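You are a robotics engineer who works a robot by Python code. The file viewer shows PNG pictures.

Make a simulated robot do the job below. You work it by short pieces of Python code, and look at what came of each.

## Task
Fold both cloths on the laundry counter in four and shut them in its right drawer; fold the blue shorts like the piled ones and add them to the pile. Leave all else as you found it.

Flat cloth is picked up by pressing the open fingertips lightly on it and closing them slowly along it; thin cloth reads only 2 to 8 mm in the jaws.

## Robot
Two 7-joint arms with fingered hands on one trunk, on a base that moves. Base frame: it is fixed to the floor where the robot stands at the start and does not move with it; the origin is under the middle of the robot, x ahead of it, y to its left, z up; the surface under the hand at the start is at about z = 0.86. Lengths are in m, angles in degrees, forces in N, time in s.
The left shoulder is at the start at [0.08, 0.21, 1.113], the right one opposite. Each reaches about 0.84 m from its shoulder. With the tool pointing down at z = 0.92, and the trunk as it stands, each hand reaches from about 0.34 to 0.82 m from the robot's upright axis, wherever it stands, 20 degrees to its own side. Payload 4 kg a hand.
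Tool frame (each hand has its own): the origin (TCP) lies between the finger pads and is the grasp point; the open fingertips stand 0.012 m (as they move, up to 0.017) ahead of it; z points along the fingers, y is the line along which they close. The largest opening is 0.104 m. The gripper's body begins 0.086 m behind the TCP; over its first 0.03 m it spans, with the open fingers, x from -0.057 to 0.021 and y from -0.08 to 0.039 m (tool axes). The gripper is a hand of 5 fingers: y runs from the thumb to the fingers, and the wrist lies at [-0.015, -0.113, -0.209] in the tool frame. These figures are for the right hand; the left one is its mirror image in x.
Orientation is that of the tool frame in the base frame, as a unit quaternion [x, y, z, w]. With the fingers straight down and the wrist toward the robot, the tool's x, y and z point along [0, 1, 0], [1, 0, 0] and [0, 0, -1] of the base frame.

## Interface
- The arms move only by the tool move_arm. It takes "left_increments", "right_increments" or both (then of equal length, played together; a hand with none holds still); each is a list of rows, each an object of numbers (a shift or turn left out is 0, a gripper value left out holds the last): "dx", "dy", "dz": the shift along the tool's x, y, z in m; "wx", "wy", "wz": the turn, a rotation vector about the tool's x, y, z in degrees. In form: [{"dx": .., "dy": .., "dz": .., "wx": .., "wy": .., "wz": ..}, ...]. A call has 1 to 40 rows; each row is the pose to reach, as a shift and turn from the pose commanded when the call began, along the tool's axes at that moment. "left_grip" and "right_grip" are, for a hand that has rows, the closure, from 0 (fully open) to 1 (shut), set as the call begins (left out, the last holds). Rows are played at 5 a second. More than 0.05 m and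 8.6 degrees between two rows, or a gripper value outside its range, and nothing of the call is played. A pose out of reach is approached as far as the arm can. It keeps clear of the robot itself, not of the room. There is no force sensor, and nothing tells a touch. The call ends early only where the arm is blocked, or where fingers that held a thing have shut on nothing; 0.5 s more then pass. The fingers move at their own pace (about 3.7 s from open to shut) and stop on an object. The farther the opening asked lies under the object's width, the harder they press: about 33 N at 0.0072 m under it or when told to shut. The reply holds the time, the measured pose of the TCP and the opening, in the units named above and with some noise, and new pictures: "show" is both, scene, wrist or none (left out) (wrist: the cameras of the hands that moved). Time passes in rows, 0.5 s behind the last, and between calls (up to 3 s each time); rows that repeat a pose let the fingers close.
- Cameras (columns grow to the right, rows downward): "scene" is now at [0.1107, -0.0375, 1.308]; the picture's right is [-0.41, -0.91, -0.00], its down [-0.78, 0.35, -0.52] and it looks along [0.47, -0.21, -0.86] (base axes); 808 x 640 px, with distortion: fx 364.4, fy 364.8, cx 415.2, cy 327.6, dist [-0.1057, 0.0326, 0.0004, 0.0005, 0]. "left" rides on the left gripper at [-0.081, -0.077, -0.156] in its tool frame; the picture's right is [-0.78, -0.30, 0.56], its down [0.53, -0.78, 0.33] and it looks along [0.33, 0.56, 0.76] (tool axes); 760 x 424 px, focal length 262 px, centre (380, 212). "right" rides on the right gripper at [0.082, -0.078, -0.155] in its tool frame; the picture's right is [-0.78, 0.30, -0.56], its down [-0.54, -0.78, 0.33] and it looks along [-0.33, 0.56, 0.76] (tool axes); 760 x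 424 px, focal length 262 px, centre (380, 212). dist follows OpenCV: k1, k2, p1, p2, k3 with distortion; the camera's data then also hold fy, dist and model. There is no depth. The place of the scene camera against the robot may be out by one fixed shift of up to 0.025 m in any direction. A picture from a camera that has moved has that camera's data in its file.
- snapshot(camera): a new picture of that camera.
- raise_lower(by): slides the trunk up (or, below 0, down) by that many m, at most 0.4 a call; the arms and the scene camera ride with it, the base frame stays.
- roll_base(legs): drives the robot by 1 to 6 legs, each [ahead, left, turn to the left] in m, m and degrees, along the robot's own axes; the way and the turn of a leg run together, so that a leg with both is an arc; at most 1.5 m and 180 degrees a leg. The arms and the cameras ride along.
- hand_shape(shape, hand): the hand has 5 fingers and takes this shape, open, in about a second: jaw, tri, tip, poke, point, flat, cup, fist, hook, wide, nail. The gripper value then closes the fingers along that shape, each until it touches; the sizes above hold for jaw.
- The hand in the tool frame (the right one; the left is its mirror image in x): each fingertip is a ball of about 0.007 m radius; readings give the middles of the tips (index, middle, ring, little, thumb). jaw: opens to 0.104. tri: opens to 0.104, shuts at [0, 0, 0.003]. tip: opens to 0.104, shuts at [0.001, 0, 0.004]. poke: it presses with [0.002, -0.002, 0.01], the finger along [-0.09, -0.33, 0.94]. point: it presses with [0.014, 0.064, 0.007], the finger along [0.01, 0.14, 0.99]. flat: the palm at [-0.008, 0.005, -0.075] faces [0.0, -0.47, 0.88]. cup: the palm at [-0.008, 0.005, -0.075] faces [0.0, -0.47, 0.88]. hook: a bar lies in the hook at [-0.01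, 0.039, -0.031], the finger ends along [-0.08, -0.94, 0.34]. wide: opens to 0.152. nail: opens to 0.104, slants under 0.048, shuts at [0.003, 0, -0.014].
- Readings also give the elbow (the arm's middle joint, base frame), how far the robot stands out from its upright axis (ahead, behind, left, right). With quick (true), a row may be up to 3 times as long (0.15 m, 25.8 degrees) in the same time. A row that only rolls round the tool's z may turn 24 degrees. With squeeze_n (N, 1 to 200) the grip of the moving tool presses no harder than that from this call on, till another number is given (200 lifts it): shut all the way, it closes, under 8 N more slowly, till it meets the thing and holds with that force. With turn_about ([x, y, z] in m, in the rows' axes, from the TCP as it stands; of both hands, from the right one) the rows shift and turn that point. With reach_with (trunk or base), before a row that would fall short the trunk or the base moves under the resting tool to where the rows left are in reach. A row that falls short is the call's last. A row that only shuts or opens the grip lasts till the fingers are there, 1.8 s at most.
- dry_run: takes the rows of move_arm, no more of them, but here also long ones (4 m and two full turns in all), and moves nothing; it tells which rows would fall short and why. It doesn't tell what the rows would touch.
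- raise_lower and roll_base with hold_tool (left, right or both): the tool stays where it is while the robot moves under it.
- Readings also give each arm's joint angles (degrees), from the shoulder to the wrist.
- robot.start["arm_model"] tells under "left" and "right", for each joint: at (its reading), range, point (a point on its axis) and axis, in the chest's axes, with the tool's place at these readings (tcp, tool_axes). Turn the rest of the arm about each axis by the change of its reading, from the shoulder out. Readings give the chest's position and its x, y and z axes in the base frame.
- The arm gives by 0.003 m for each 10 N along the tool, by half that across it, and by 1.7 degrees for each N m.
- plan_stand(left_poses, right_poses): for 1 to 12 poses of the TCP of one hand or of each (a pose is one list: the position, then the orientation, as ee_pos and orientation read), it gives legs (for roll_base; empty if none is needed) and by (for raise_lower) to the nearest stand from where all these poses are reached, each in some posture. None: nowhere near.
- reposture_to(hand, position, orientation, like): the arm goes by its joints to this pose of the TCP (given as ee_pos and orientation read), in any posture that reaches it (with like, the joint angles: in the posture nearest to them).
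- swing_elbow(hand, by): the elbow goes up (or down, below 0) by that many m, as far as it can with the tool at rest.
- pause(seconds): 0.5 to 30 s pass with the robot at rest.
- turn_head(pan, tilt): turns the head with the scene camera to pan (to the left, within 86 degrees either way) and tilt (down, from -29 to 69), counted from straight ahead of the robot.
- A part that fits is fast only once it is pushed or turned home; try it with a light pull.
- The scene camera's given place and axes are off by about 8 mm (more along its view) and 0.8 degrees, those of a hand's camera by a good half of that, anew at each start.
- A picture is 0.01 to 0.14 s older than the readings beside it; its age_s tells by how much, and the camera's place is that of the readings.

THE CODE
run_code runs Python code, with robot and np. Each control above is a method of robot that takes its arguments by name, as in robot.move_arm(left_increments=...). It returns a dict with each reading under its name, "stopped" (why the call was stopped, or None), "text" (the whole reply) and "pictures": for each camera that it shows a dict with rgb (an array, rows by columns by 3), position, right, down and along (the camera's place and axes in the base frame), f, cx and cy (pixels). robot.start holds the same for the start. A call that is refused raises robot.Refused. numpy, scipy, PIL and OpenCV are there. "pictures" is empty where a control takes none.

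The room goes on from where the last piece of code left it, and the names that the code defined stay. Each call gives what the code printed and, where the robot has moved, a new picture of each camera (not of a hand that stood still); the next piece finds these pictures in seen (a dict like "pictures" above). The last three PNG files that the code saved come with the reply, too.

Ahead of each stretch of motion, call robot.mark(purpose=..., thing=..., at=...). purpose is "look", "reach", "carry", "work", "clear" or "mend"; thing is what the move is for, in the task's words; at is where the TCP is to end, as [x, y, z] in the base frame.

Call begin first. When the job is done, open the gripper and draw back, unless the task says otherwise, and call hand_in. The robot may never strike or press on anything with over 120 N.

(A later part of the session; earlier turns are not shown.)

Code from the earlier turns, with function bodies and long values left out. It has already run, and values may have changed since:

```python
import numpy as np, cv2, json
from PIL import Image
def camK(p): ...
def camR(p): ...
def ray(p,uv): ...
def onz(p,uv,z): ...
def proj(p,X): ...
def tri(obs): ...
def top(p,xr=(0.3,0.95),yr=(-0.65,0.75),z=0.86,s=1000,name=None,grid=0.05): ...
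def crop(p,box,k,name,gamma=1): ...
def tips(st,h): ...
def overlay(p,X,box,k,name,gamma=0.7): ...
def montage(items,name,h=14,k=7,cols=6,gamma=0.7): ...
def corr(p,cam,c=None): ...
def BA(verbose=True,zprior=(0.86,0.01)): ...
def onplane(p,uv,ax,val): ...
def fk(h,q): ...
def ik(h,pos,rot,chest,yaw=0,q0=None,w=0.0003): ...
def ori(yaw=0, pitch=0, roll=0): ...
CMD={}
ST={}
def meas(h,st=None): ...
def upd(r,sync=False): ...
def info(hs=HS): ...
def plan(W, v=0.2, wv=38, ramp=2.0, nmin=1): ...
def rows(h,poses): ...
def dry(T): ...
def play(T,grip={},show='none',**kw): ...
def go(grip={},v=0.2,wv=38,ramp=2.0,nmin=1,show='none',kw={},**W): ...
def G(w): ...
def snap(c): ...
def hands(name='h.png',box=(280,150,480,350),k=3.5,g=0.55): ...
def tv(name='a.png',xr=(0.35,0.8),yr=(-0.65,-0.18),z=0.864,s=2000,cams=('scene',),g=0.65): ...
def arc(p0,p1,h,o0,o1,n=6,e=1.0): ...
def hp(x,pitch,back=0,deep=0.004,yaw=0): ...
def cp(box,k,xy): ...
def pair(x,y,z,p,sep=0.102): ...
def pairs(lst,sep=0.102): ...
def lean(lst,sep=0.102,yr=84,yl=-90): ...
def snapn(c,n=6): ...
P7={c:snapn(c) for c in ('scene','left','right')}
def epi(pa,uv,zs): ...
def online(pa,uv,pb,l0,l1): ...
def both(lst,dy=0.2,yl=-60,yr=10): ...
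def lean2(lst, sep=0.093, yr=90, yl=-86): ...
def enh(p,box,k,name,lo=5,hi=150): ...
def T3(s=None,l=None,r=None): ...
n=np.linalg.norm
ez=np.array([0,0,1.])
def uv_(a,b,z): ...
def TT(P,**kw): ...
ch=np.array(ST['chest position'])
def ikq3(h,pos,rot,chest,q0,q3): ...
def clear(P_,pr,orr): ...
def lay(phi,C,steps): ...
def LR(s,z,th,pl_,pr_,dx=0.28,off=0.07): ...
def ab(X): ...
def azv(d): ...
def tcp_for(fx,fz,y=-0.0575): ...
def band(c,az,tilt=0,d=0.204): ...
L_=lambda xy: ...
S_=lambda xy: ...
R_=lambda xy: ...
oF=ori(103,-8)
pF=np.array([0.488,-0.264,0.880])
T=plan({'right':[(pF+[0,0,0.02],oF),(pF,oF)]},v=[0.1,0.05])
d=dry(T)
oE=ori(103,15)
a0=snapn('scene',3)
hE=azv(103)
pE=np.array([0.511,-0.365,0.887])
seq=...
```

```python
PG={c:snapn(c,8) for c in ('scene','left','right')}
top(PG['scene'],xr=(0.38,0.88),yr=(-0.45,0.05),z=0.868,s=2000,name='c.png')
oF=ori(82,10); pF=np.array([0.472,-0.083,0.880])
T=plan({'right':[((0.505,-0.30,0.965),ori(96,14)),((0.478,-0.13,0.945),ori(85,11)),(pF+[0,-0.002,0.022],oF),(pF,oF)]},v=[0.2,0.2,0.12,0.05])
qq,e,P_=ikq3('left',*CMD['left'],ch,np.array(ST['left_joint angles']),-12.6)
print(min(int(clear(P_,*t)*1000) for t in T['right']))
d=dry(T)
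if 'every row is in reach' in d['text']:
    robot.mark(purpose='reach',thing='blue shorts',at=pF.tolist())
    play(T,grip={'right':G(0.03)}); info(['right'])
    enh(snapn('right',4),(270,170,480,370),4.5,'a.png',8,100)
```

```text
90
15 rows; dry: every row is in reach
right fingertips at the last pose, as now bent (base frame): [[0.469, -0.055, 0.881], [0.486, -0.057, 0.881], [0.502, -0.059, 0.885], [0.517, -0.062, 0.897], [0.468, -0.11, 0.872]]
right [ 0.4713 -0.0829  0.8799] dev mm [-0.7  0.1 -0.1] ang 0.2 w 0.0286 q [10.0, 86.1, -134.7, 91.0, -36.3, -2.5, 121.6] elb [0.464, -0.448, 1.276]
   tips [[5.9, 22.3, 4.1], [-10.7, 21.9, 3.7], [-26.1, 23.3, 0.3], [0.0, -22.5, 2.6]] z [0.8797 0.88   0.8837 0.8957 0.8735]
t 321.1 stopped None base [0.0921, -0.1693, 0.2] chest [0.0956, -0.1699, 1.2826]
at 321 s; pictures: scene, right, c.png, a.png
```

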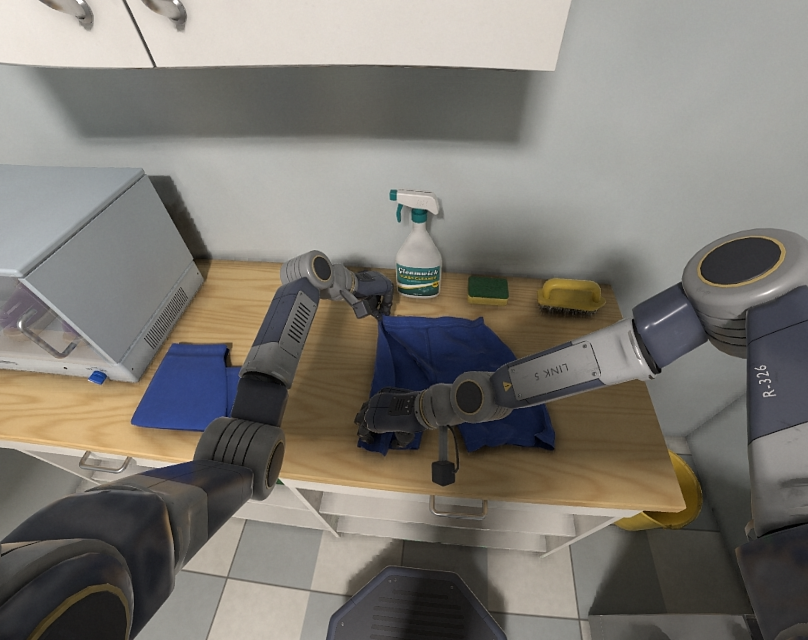

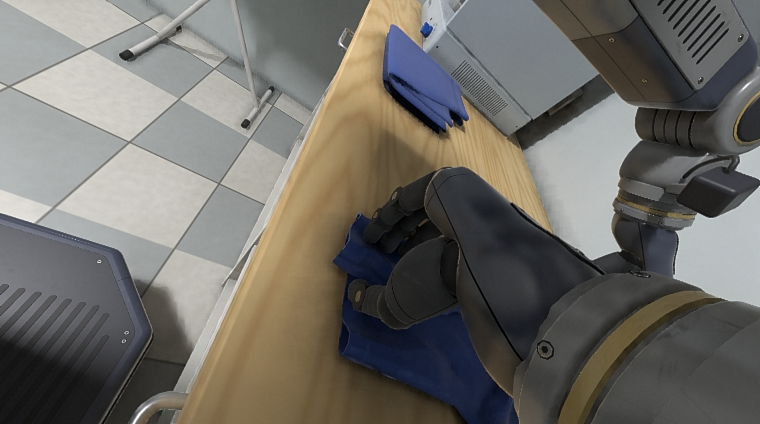

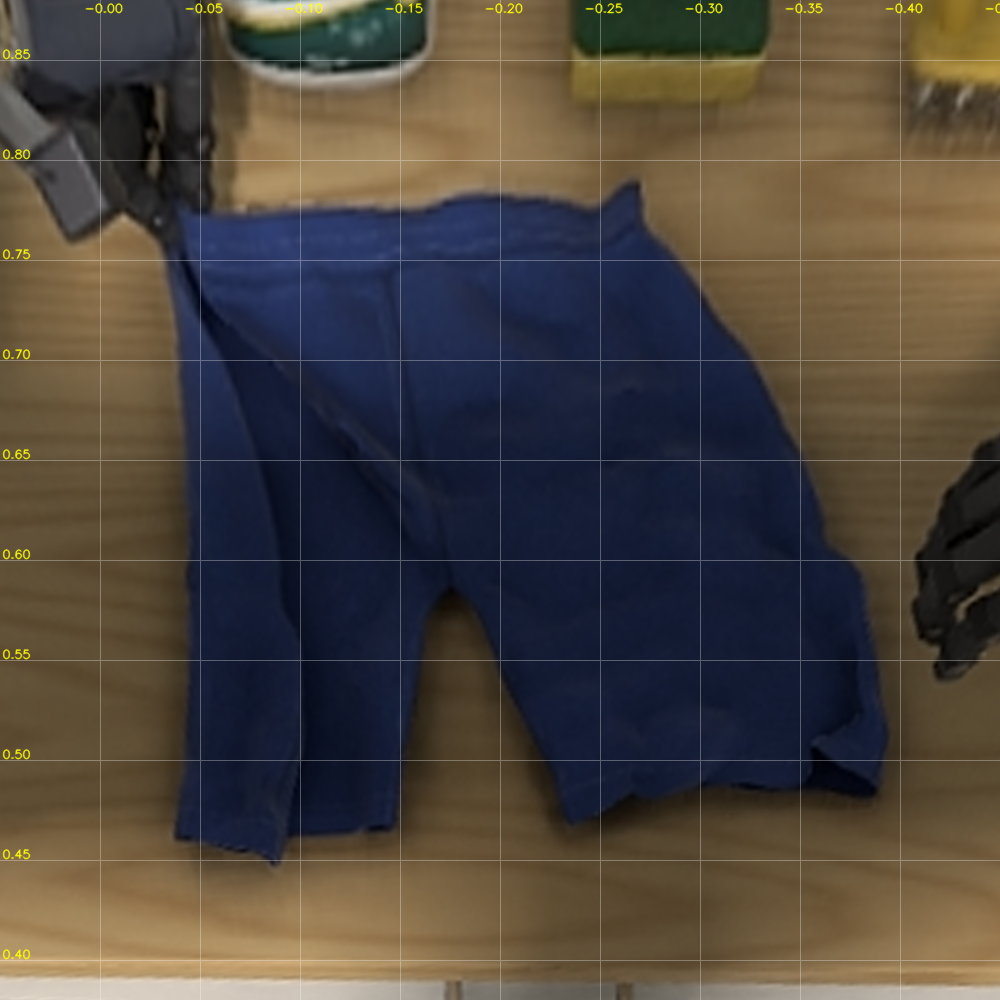

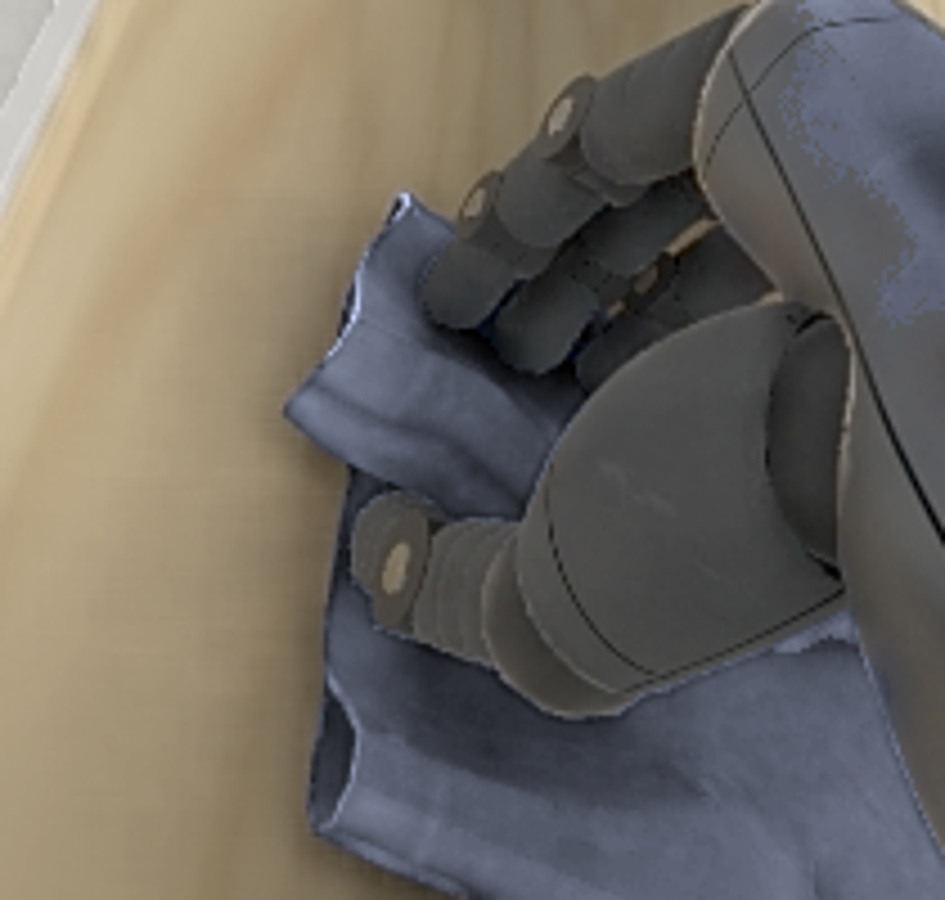

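```python
play({'right':[(pF+np.array([0,0.001,-0.002])*min(1,(i+1)/4),oF) for i in range(6)]},grip={'right':1}); info(['right'])
enh(snapn('right',3),(270,170,480,370),4,'a.png',8,100)
Lw=[((0.752,-0.065,0.94),ori(-38,10)),((0.755,-0.125,0.968),ori(-30,14))]
Rw=[((0.474,-0.10,0.955),ori(85,10)),((0.482,-0.17,1.03),ori(90,14))]
T=plan({'left':Lw,'right':Rw},v=0.12)
print([round(float(n(a[0]-b[0])),3) for a,b in zip(T['left'],T['right'])])
q=np.array(ST['left_joint angles']); res=[]
for (p,o_),(pr,orr) in zip(T['left'],T['right']):
    q,e,P_=ikq3('left',p,o_,ch,q,-5); res.append(int(clear(P_,pr,orr)*1000))
print(res); d=dry(T)
if 'every row is in reach' in d['text']:
    robot.mark(purpose='work',thing='blue shorts',at=[0.505,-0.372,0.895])
    play(T); info()
    PG={c:snapn(c,4) for c in ('scene','left','right')}
    enh(PG['scene'],(340,280,600,490),4.4,'b.png',10,125)
```

```text
right [ 0.4716 -0.0819  0.8794] dev mm [-0.4  0.1  1.4] ang 0.2 w 0.0 q [9.8, 85.9, -134.6, 90.7, -36.3, -2.5, 121.5] elb [0.464, -0.447, 1.275]
   tips [[7.7, 3.0, 3.9], [-8.7, 3.4, 3.6], [-27.2, 0.3, 1.3], [-0.8, -7.8, 2.9]] z [0.8761 0.8765 0.8782 0.8921 0.8752]
t 323.6 stopped None base [0.0921, -0.1693, 0.1] chest [0.0954, -0.1701, 1.2826]
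[0.282, 0.282, 0.281, 0.281, 0.281, 0.281, 0.281, 0.282, 0.283, 0.284]
[101, 91, 80, 71, 63, 60, 61, 62, 65, 66]
10 rows; dry: every row is in reach
left fingertips at the last pose, as now bent (base frame): [[0.755, -0.132, 0.966], [0.765, -0.117, 0.965], [0.768, -0.101, 0.969], [0.774, -0.087, 0.981], [0.751, -0.121, 0.965]]
right fingertips at the last pose, as now bent (base frame): [[0.474, -0.166, 1.027], [0.49, -0.166, 1.027], [0.508, -0.169, 1.029], [0.523, -0.17, 1.042], [0.482, -0.177, 1.025]]
left [ 0.7545 -0.1236  0.9685] dev mm [-0.5  1.4  0.5] ang 0.2 w 0.0 q [-0.8, 39.4, -13.2, 68.6, 23.4, -58.1, -18.2] elb [0.348, 0.041, 1.039]
   tips [[-7.1, 3.0, 4.2], [10.5, 3.9, 4.4], [26.7, 0.2, 0.3], [0.2, -6.0, 3.3]] z [0.9651 0.9652 0.9683 0.9798 0.9639]
right [ 0.4812 -0.1697  1.0303] dev mm [-0.8  0.3  0.3] ang 0.3 w 0.0 q [39.1, 97.9, -113.3, 104.6, -37.1, 27.0, 114.8] elb [0.388, -0.582, 1.332]
   tips [[7.5, 2.6, 3.8], [-11.4, 3.0, 4.0], [-27.2, 0.3, 1.3], [-2.0, -7.5, 3.5]] z [1.0273 1.0271 1.029  1.0427 1.0251]
t 326.1 stopped None base [0.0921, -0.1693, 0.2] chest [0.0956, -0.1706, 1.283]
at 327 s; pictures: scene, right, left, a.png, b.png
```

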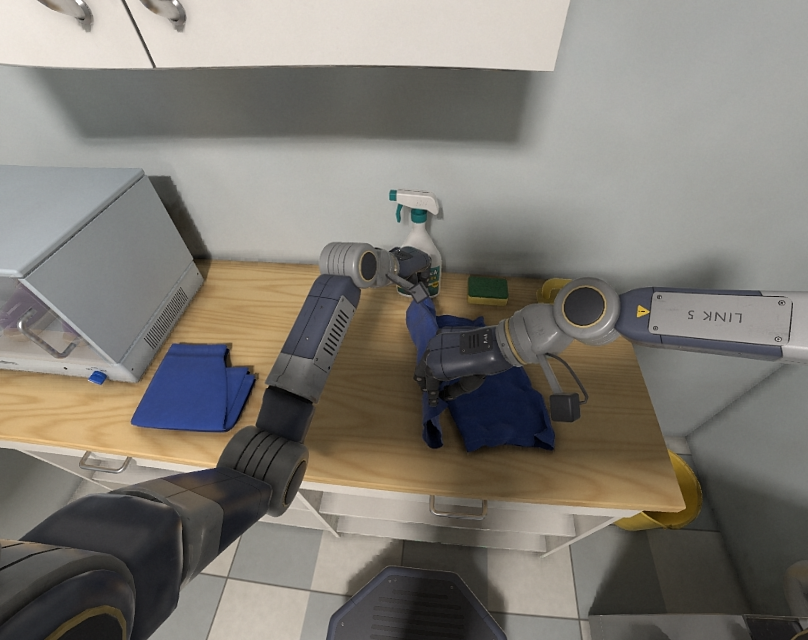

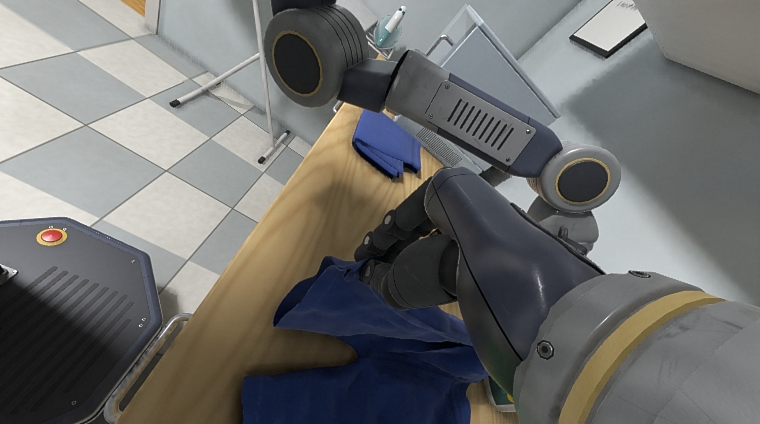

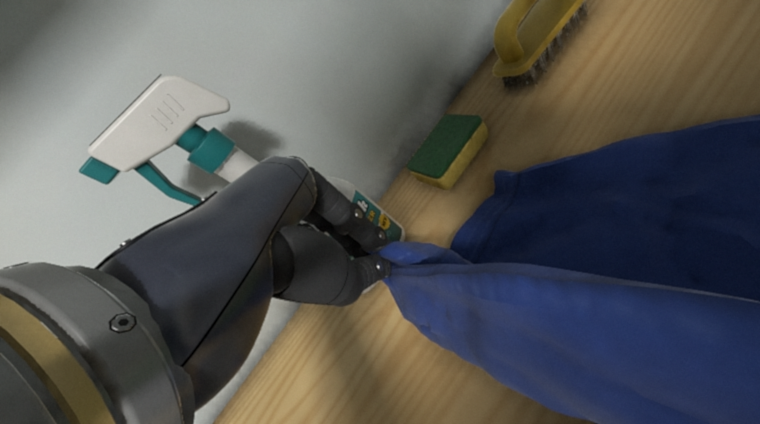

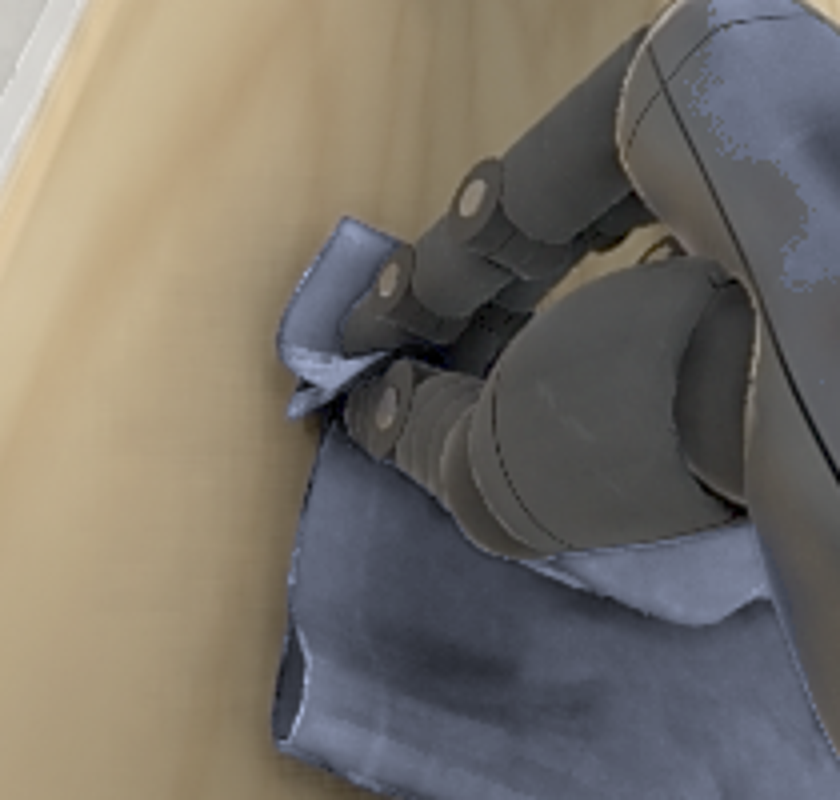

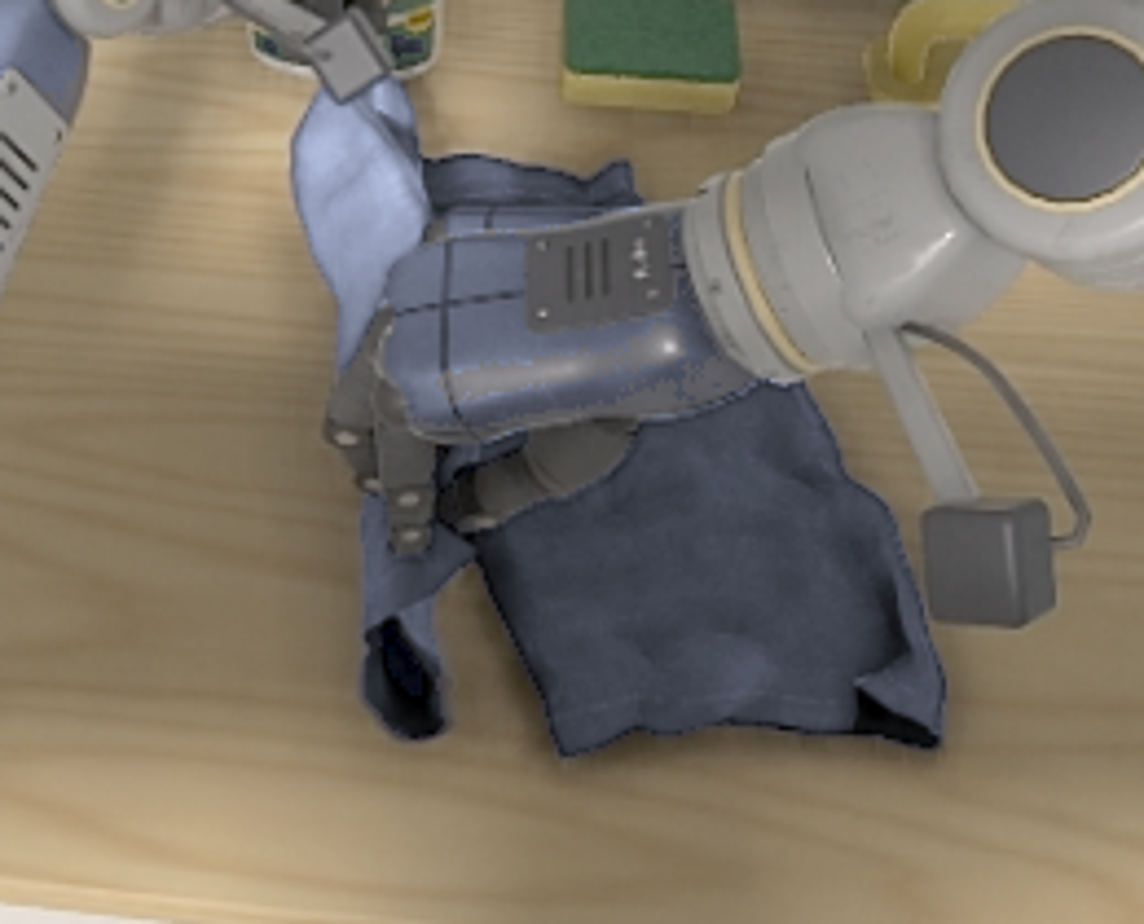

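```python
Lw=[((0.757,-0.165,0.962),ori(-22,14)),((0.761,-0.215,0.935),ori(-12,10)),((0.763,-0.247,0.90),ori(-5,5))]
Rw=[((0.488,-0.23,1.017),ori(94,18)),((0.497,-0.31,0.972),ori(100,24)),((0.505,-0.37,0.898),ori(104,28))]
T=plan({'left':Lw,'right':Rw},v=0.11)
print([round(float(n(a[0]-b[0])),3) for a,b in zip(T['left'],T['right'])])
d=dry(T)
if 'every row is in reach' in d['text']:
    play(T); info()
    PG={c:snapn(c,8) for c in ('scene','left','right')}
    enh(PG['scene'],(380,280,620,480),5,'a.png',10,125)
    enh(PG['right'],(240,110,540,410),3.5,'b.png',8,100)
```

```text
[0.283, 0.283, 0.282, 0.282, 0.282, 0.282, 0.283, 0.283, 0.283, 0.284, 0.284, 0.285, 0.286, 0.286]
14 rows; dry: every row is in reach
left fingertips at the last pose, as now bent (base frame): [[0.766, -0.253, 0.897], [0.768, -0.236, 0.896], [0.765, -0.219, 0.901], [0.767, -0.204, 0.913], [0.757, -0.245, 0.898]]
right fingertips at the last pose, as now bent (base frame): [[0.497, -0.368, 0.896], [0.514, -0.363, 0.897], [0.531, -0.363, 0.898], [0.546, -0.363, 0.91], [0.508, -0.374, 0.893]]
left [ 0.763  -0.2466  0.9007] dev mm [0.  0.4 0.7] ang 0.2 w 0.0 q [-24.7, 52.8, -13.3, 37.2, -12.5, -53.0, 36.0] elb [0.381, -0.052, 1.085]
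   tips [[-7.1, 3.0, 4.2], [10.5, 3.9, 4.4], [26.7, 0.2, 0.3], [0.2, -6.0, 3.3]] z [0.8968 0.8966 0.9004 0.9121 0.8969]
right [ 0.5047 -0.3703  0.8984] dev mm [-0.3 -0.3  0.4] ang 0.3 w 0.0 q [56.6, 67.8, -112.0, 60.4, -34.1, 80.6, 62.0] elb [0.309, -0.626, 1.176]
   tips [[7.5, 2.6, 3.8], [-11.4, 3.0, 4.0], [-27.3, -1.1, 0.6], [-2.0, -7.5, 3.5]] z [0.8963 0.8962 0.8973 0.9102 0.8918]
t 330.5 stopped None base [0.0921, -0.1693, 0.1] chest [0.0955, -0.172, 1.2821]
at 331 s; pictures: scene, right, left, a.png, b.png
```

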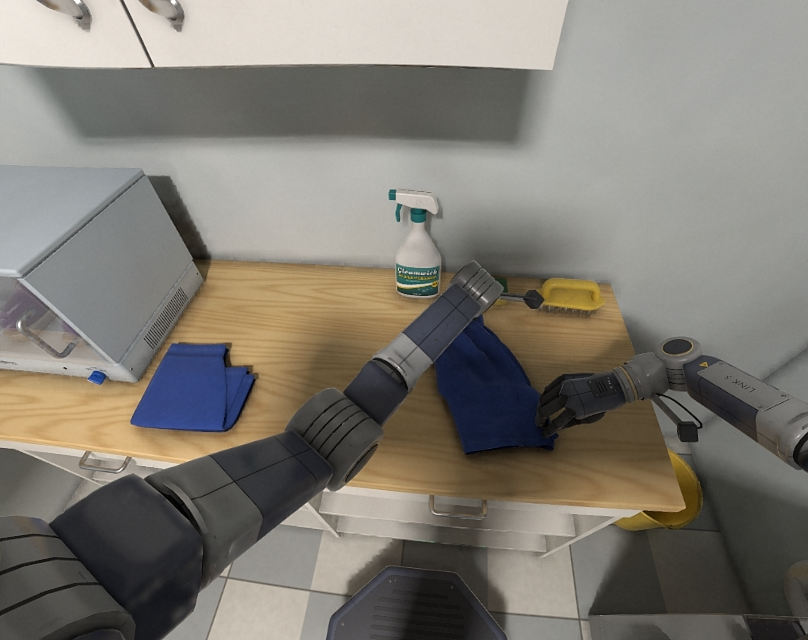

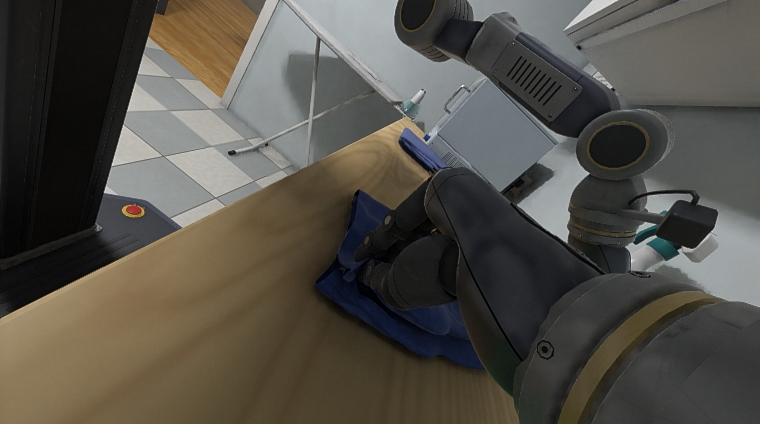

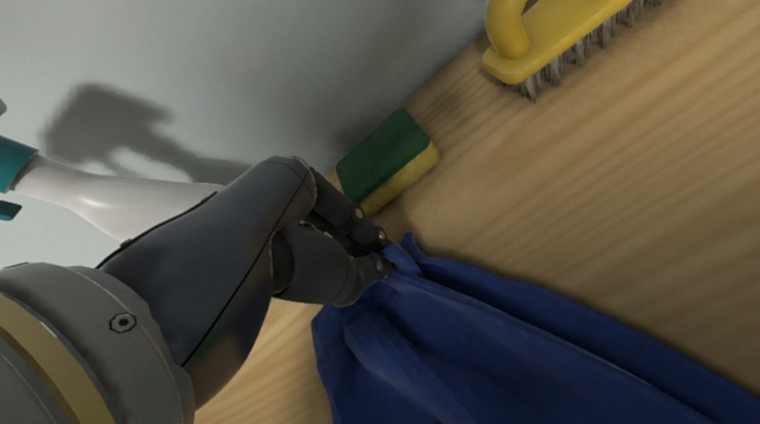

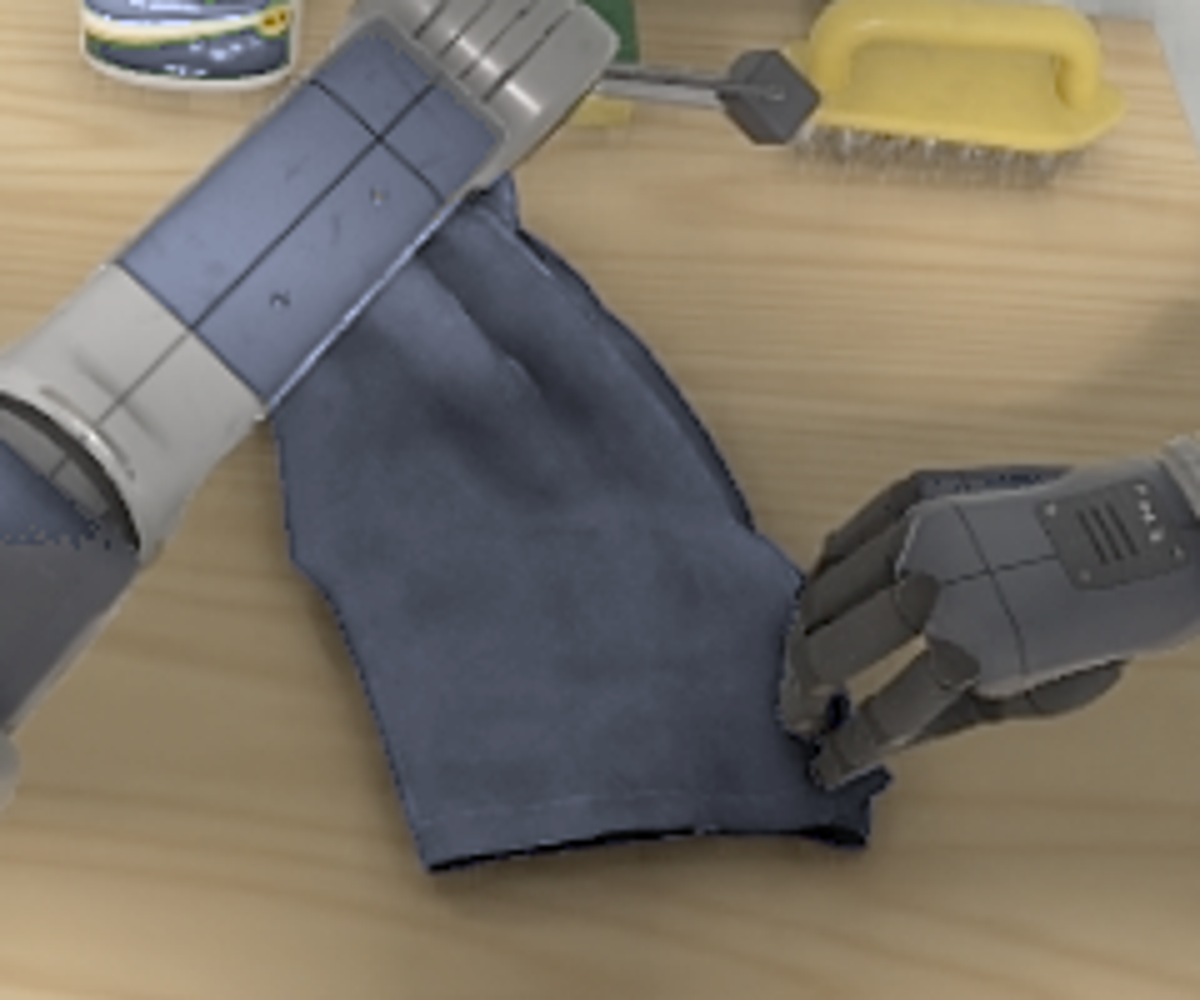

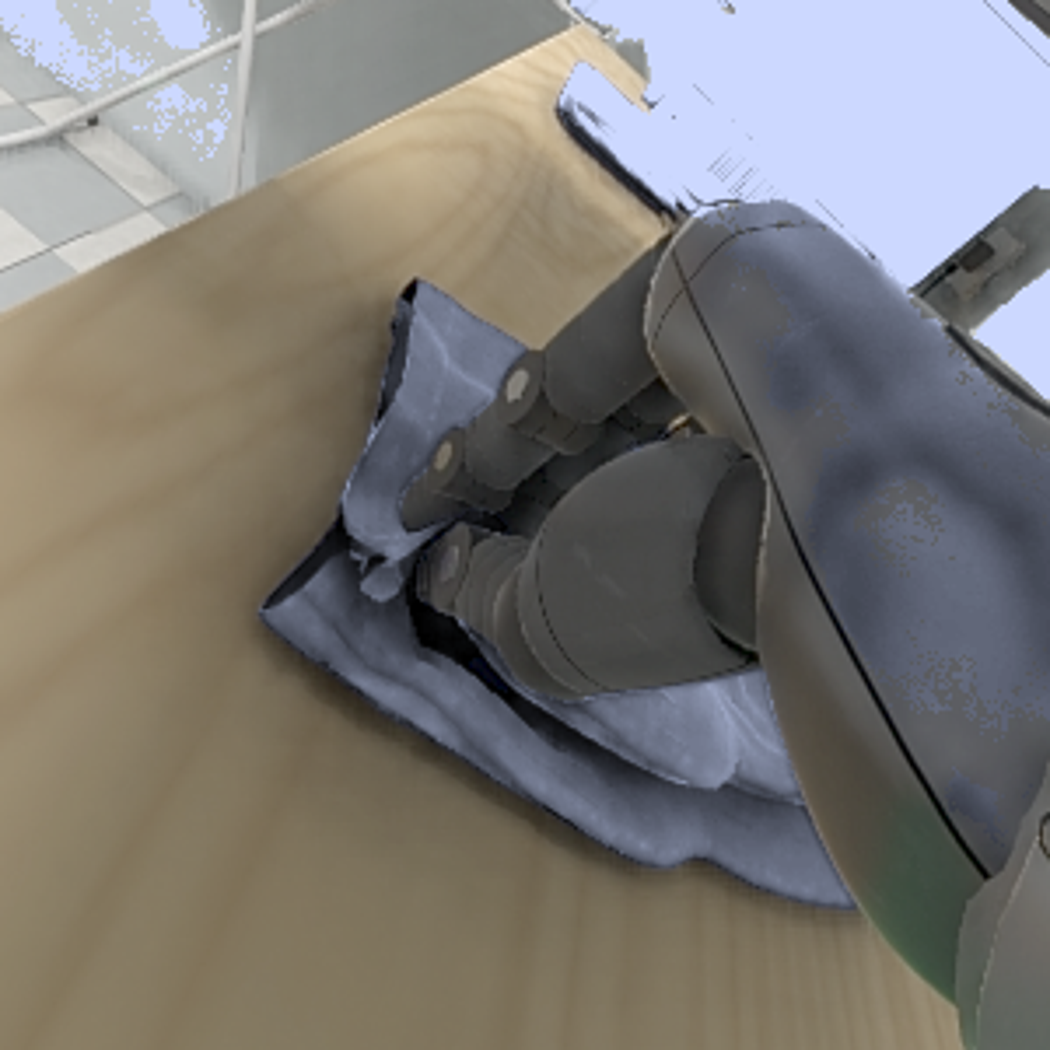

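```python
ps=snapn('scene',24)
q=dict(ps); a=ps['rgb'].astype(np.float32); b=np.clip((a[...,2]-25)/(150-25),0,1); m=a[...,2]>a[...,0]+5
o_=(a/255)**0.6*255; o_[m]=(np.stack([b*.8,b*.85,b],-1)*255)[m]; q['rgb']=o_.astype(np.uint8)
top(q,xr=(0.41,0.69),yr=(0.15,0.45),z=0.88,s=3800,name='a.png',grid=0.02)
enh(ps,(125,335,265,440),8,'b.png',20,150)
print(P7.keys() if isinstance(P7,dict) else type(P7))
```

```text
dict_keys(['scene', 'left', 'right'])
at 331 s; pictures: a.png, b.png
```

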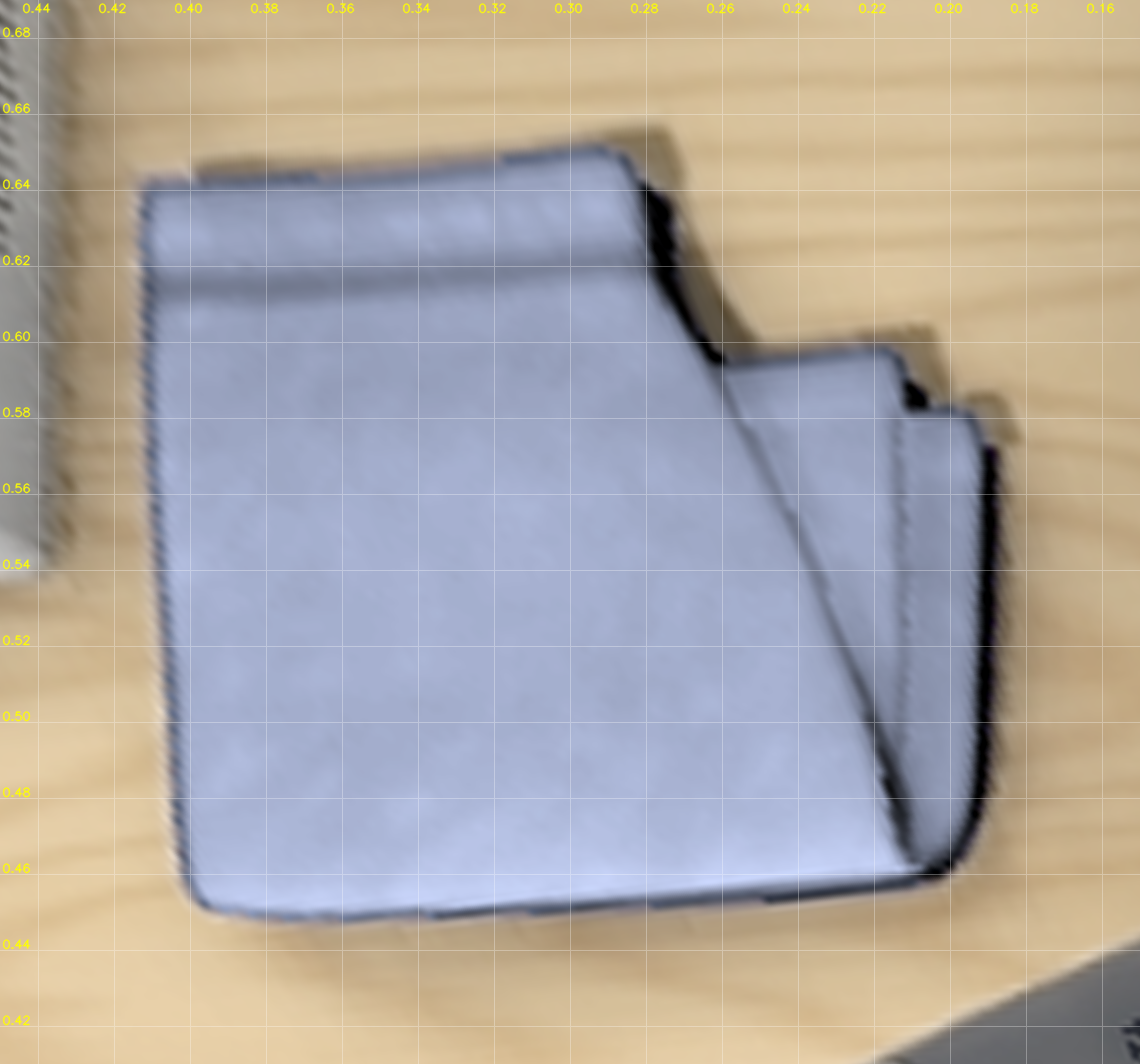

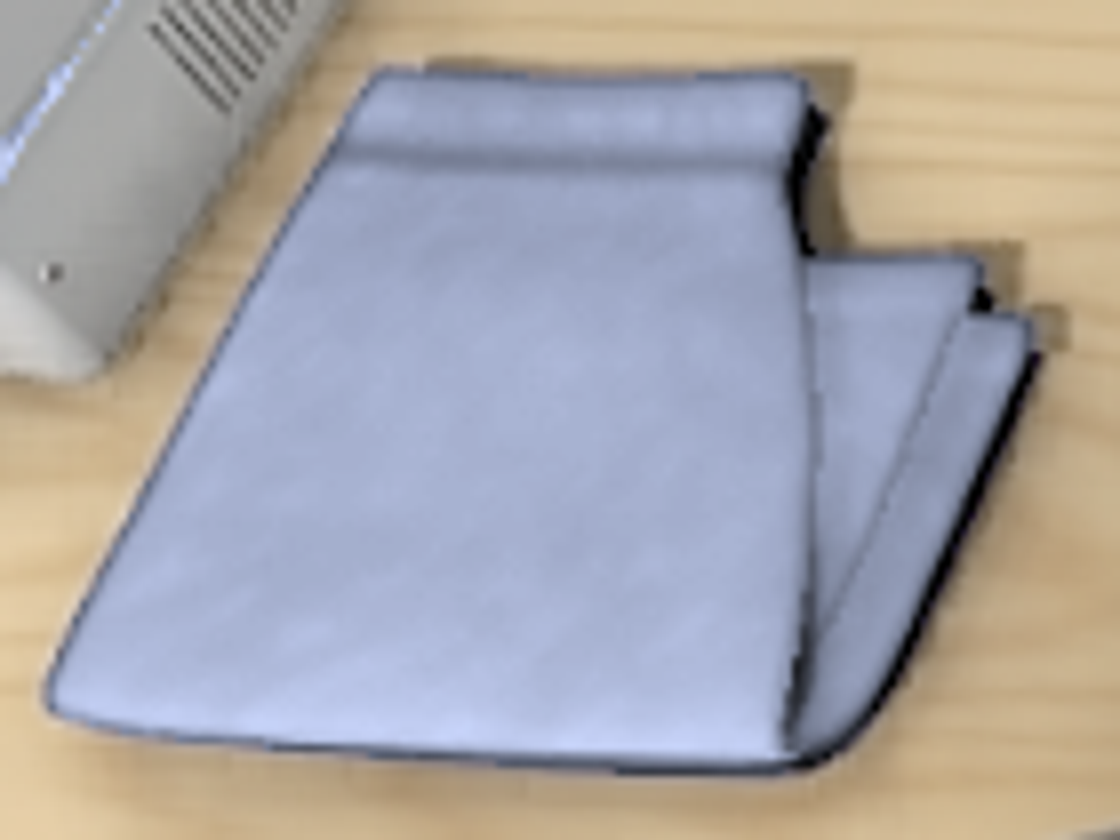

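```python
pl,ol=CMD['left']; pr,orr=CMD['right']
a_=azv(10); w_=azv(-80); P0=np.array([0.593,-0.178,0])
oLc=ori(10-18,0,-10); oRc=ori(10+18,0,10)
cL=P0+0.04*w_; cR=P0+0.148*w_
# let go first
seqL=[(pl+[0,-0.002,-0.003],ol),(pl+[0,-0.003,-0.005],ol),(pl+[0.002,-0.003,-0.004],ol),(pl+[0.004,-0.003,0.002],ol)]
seqR=[(pr+[0,-0.001,-0.003],orr),(pr+[0,-0.004,-0.005],orr),(pr+[0,-0.008,-0.004],orr),(pr+[0.001,-0.012,0.002],orr)]
sv=dict(CMD); CMD['left']=seqL[-1]; CMD['right']=seqR[-1]
T=plan({'left':[(pl+[0.004,0.0,0.045],ol),((0.69,-0.20,0.975),ori(-7,2,-6)),(cL+[0,0.012,0.97],oLc)],
        'right':[(pr+[0.004,-0.014,0.05],ori(98,24)),((0.56,-0.375,0.985),ori(62,12,6)),(cR+[0,-0.012,0.97],oRc)]},v=[0.08,0.18,0.18],wv=40)
CMD.update(sv)
T={'left':seqL+T['left'],'right':seqR+T['right']}
d=dry({h:T[h]+[((cL if h=='left' else cR)+[0,0,0.875],T[h][-1][1])] for h in T})
```

```text
20 rows; dry: every row is in reach
left fingertips at the last pose, as now bent (base frame): [[0.602, -0.225, 0.873], [0.605, -0.207, 0.869], [0.604, -0.19, 0.871], [0.607, -0.174, 0.88], [0.594, -0.215, 0.873]]
right fingertips at the last pose, as now bent (base frame): [[0.616, -0.316, 0.873], [0.626, -0.331, 0.87], [0.63, -0.347, 0.871], [0.64, -0.361, 0.88], [0.613, -0.328, 0.872]]
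at 331 s; pictures: scene
```

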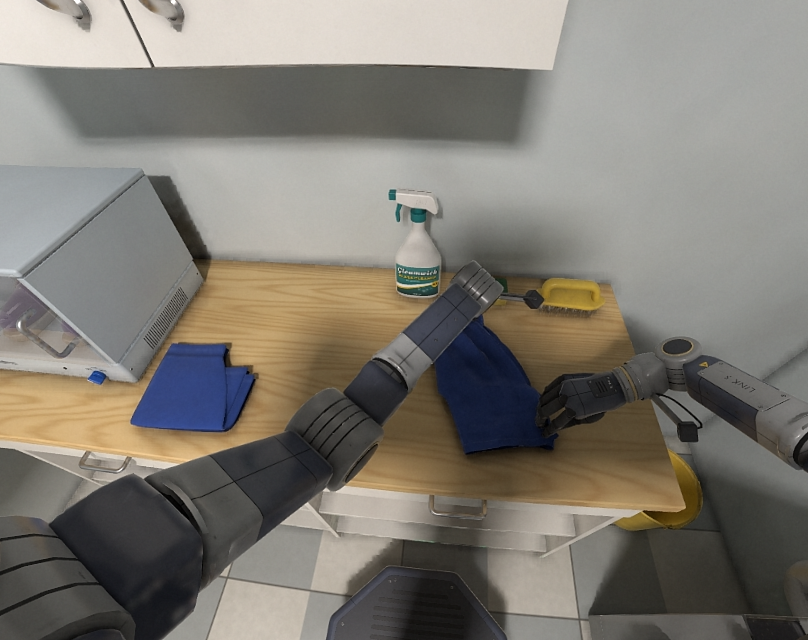

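```python
robot.mark(purpose='reach',thing='blue shorts',at=[float(cL[0]),float(cL[1]),0.875])
play(T,grip={'left':G(0.068),'right':G(0.068)}); info()
PG={c:snapn(c,10) for c in ('scene','left','right')}
enh(PG['scene'],(380,280,620,480),4.5,'a.png',10,125)
enh(PG['left'],(200,60,760,424),2,'b.png',8,100)
enh(PG['right'],(0,60,560,424),2,'c.png',8,100)
```

```text
left [ 0.599  -0.2049  0.9712] dev mm [-0.9  0.5  1.2] ang 0.3 w 0.0685 q [-21.2, 26.7, -10.1, 94.3, -2.7, -82.8, 27.1] elb [0.283, 0.0, 1.006]
   tips [[-5.6, 41.4, 4.0], [11.4, 40.9, 2.7], [26.9, 41.7, 0.0], [0.7, -42.8, 3.0]] z [0.9684 0.9667 0.9667 0.9769 0.968 ]
right [ 0.618  -0.3359  0.9711] dev mm [-0.7 -0.1  1.1] ang 0.2 w 0.0675 q [44.2, 37.9, -52.1, 92.2, -132.1, 79.1, 172.3] elb [0.284, -0.514, 1.038]
   tips [[6.1, 40.6, 4.0], [-11.5, 41.1, 4.1], [-27.1, 41.5, 1.0], [0.0, -42.3, 3.4]] z [0.9682 0.9651 0.9654 0.976  0.9677]
t 335.7 stopped None base [0.0921, -0.1693, 0.1] chest [0.0948, -0.1715, 1.2824]
at 336 s; pictures: scene, right, left, a.png, b.png, c.png
```

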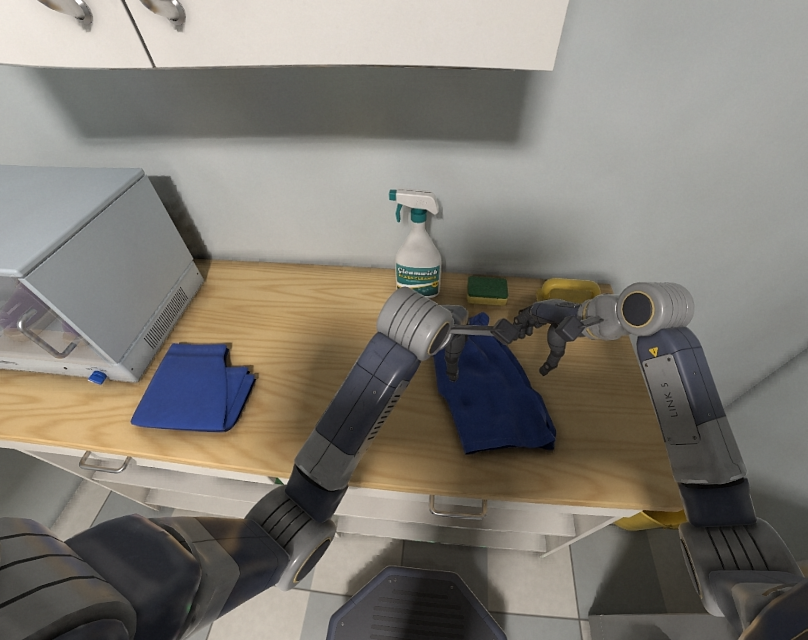

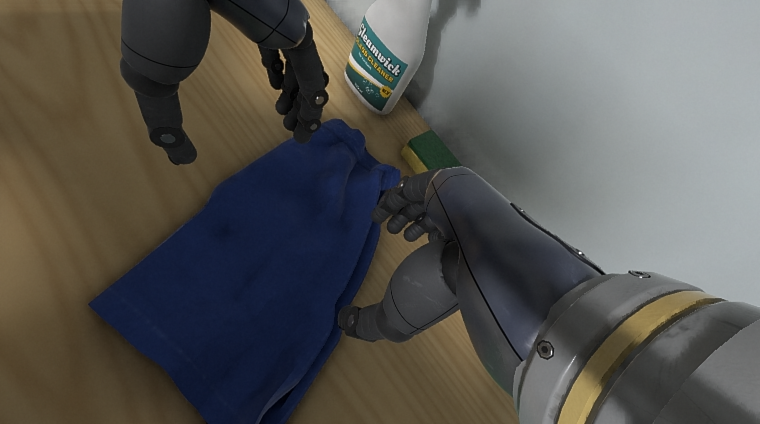

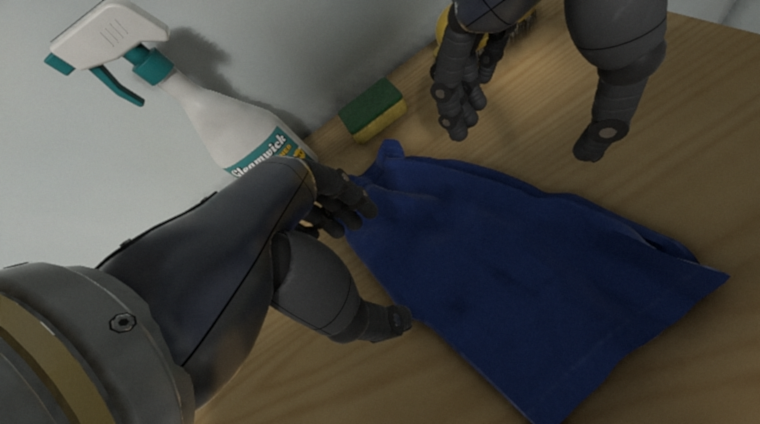

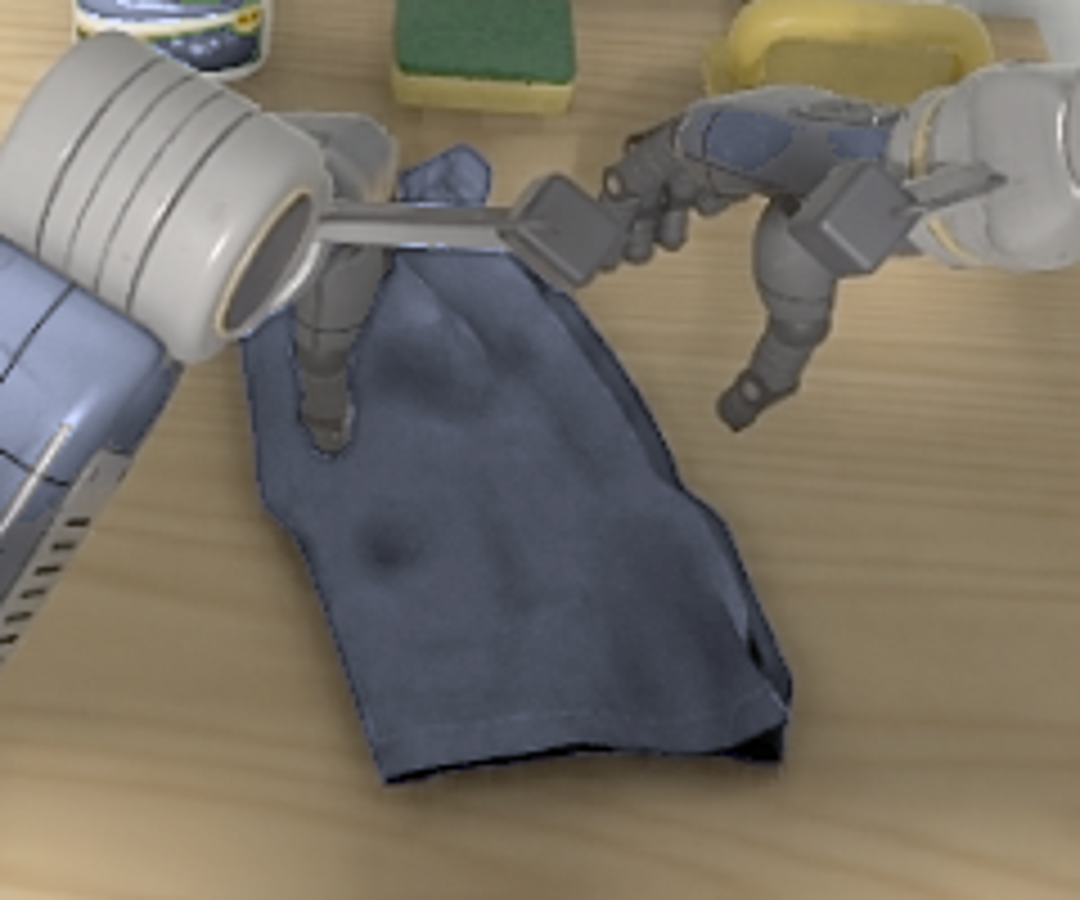

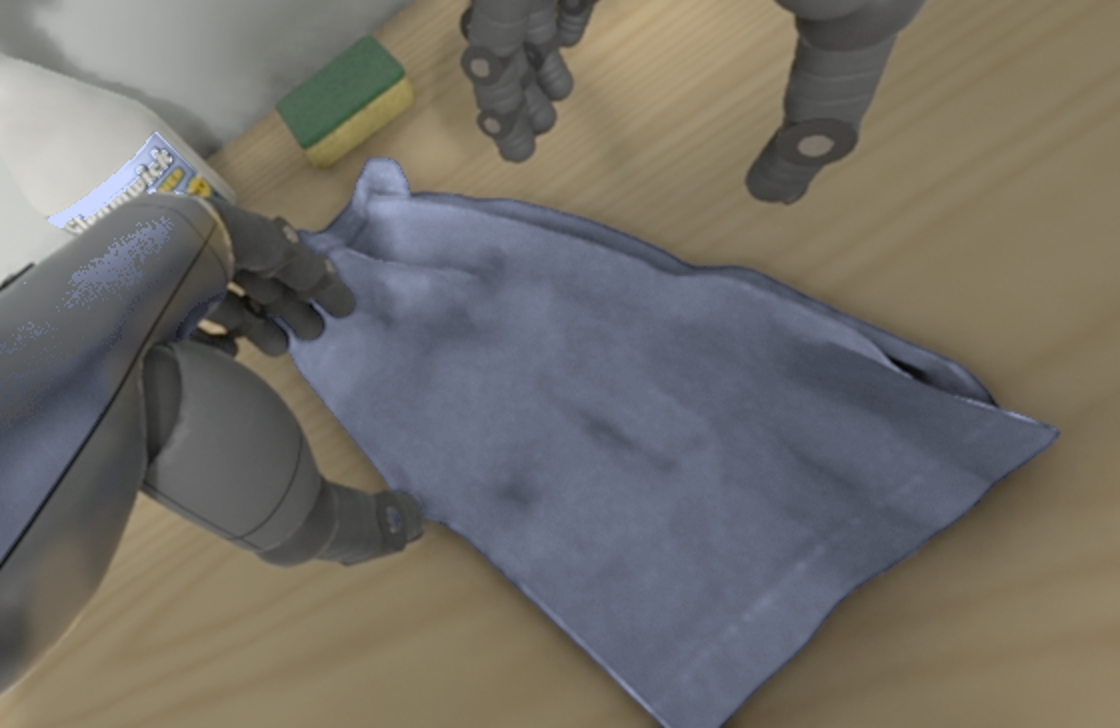

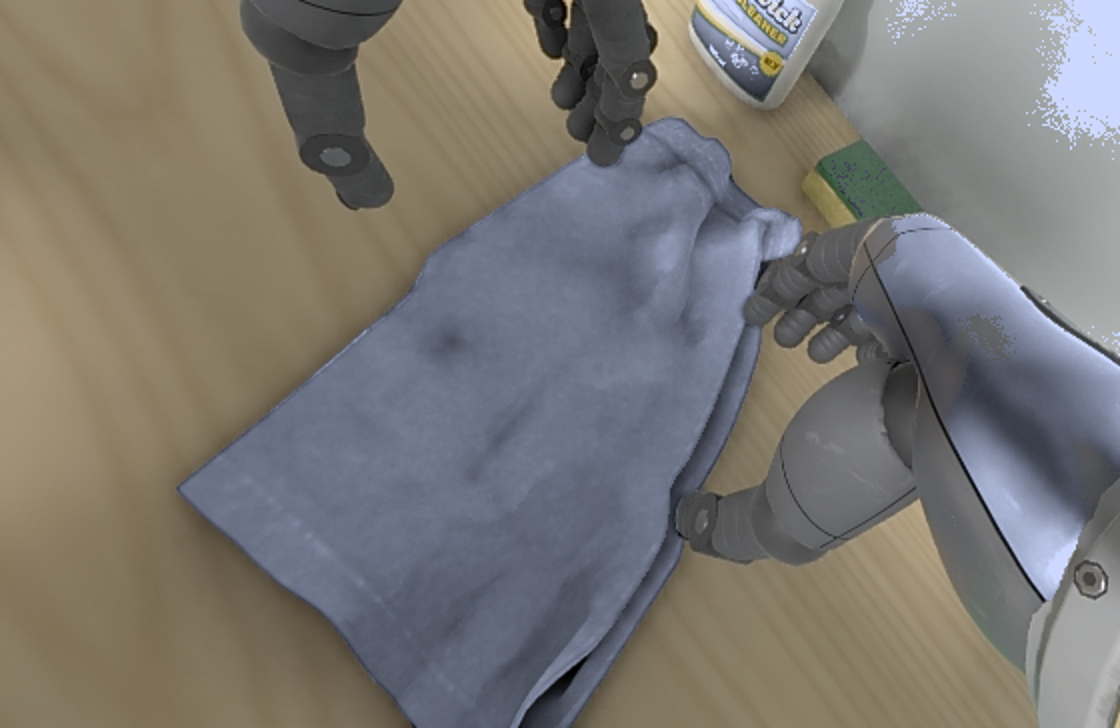

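```python
def blue(p,lo,hi):
    q=dict(p); a=p['rgb'].astype(np.float32); b=np.clip((a[...,2]-lo)/(hi-lo),0,1); m=a[...,2]>a[...,0]+5
    o_=(a/255)**0.6*255; o_[m]=(np.stack([b*.8,b*.85,b],-1)*255)[m]; q['rgb']=o_.astype(np.uint8); return q
ims=[top(blue(PG[c],8,100),xr=(0.44,0.82),yr=(-0.42,-0.12),z=0.878,s=1900,grid=0.02) for c in ('left','right')]
Image.fromarray(np.hstack(ims)).save('a.png')
L_=lambda xy:((200,60),2,xy); R_=lambda xy:((0,60),2,xy); S_=lambda xy:((380,280),4.5,xy)
for nm,kw in {'crotch':dict(scene=S_((268,505)),right=R_((428,258))),'notch':dict(scene=S_((300,540)),right=R_((412,295)),left=L_((445,525))),'inner':dict(scene=S_((385,778)),right=R_((178,488))),'outer':dict(scene=S_((790,712)),left=L_((1058,432))),'dent':dict(scene=S_((385,545)),right=R_((445,342)),left=L_((515,492))),'side kink':dict(scene=S_((675,485)),right=R_((672,490)),left=L_((685,275))),'Wtip':dict(scene=S_((467,147)),right=R_((795,220)),left=L_((378,160)))}.items():
    X,e=TT(PG,**kw); print(nm,X,e)
```

```text
crotch [ 0.583 -0.18   0.868] [1.1 1.1]
notch [ 0.568 -0.193  0.866] [1.2 2.9 3.6]
inner [ 0.466 -0.231  0.868] [0.1 0.1]
outer [ 0.492 -0.384  0.894] [1.1 1.1]
dent [ 0.564 -0.229  0.876] [1.1 0.5 0.8]
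side kink [ 0.607 -0.353  0.873] [4.3 4.3 0.9]
Wtip [ 0.769 -0.268  0.9  ] [2.5 1.  3.2]
at 336 s; pictures: a.png
```

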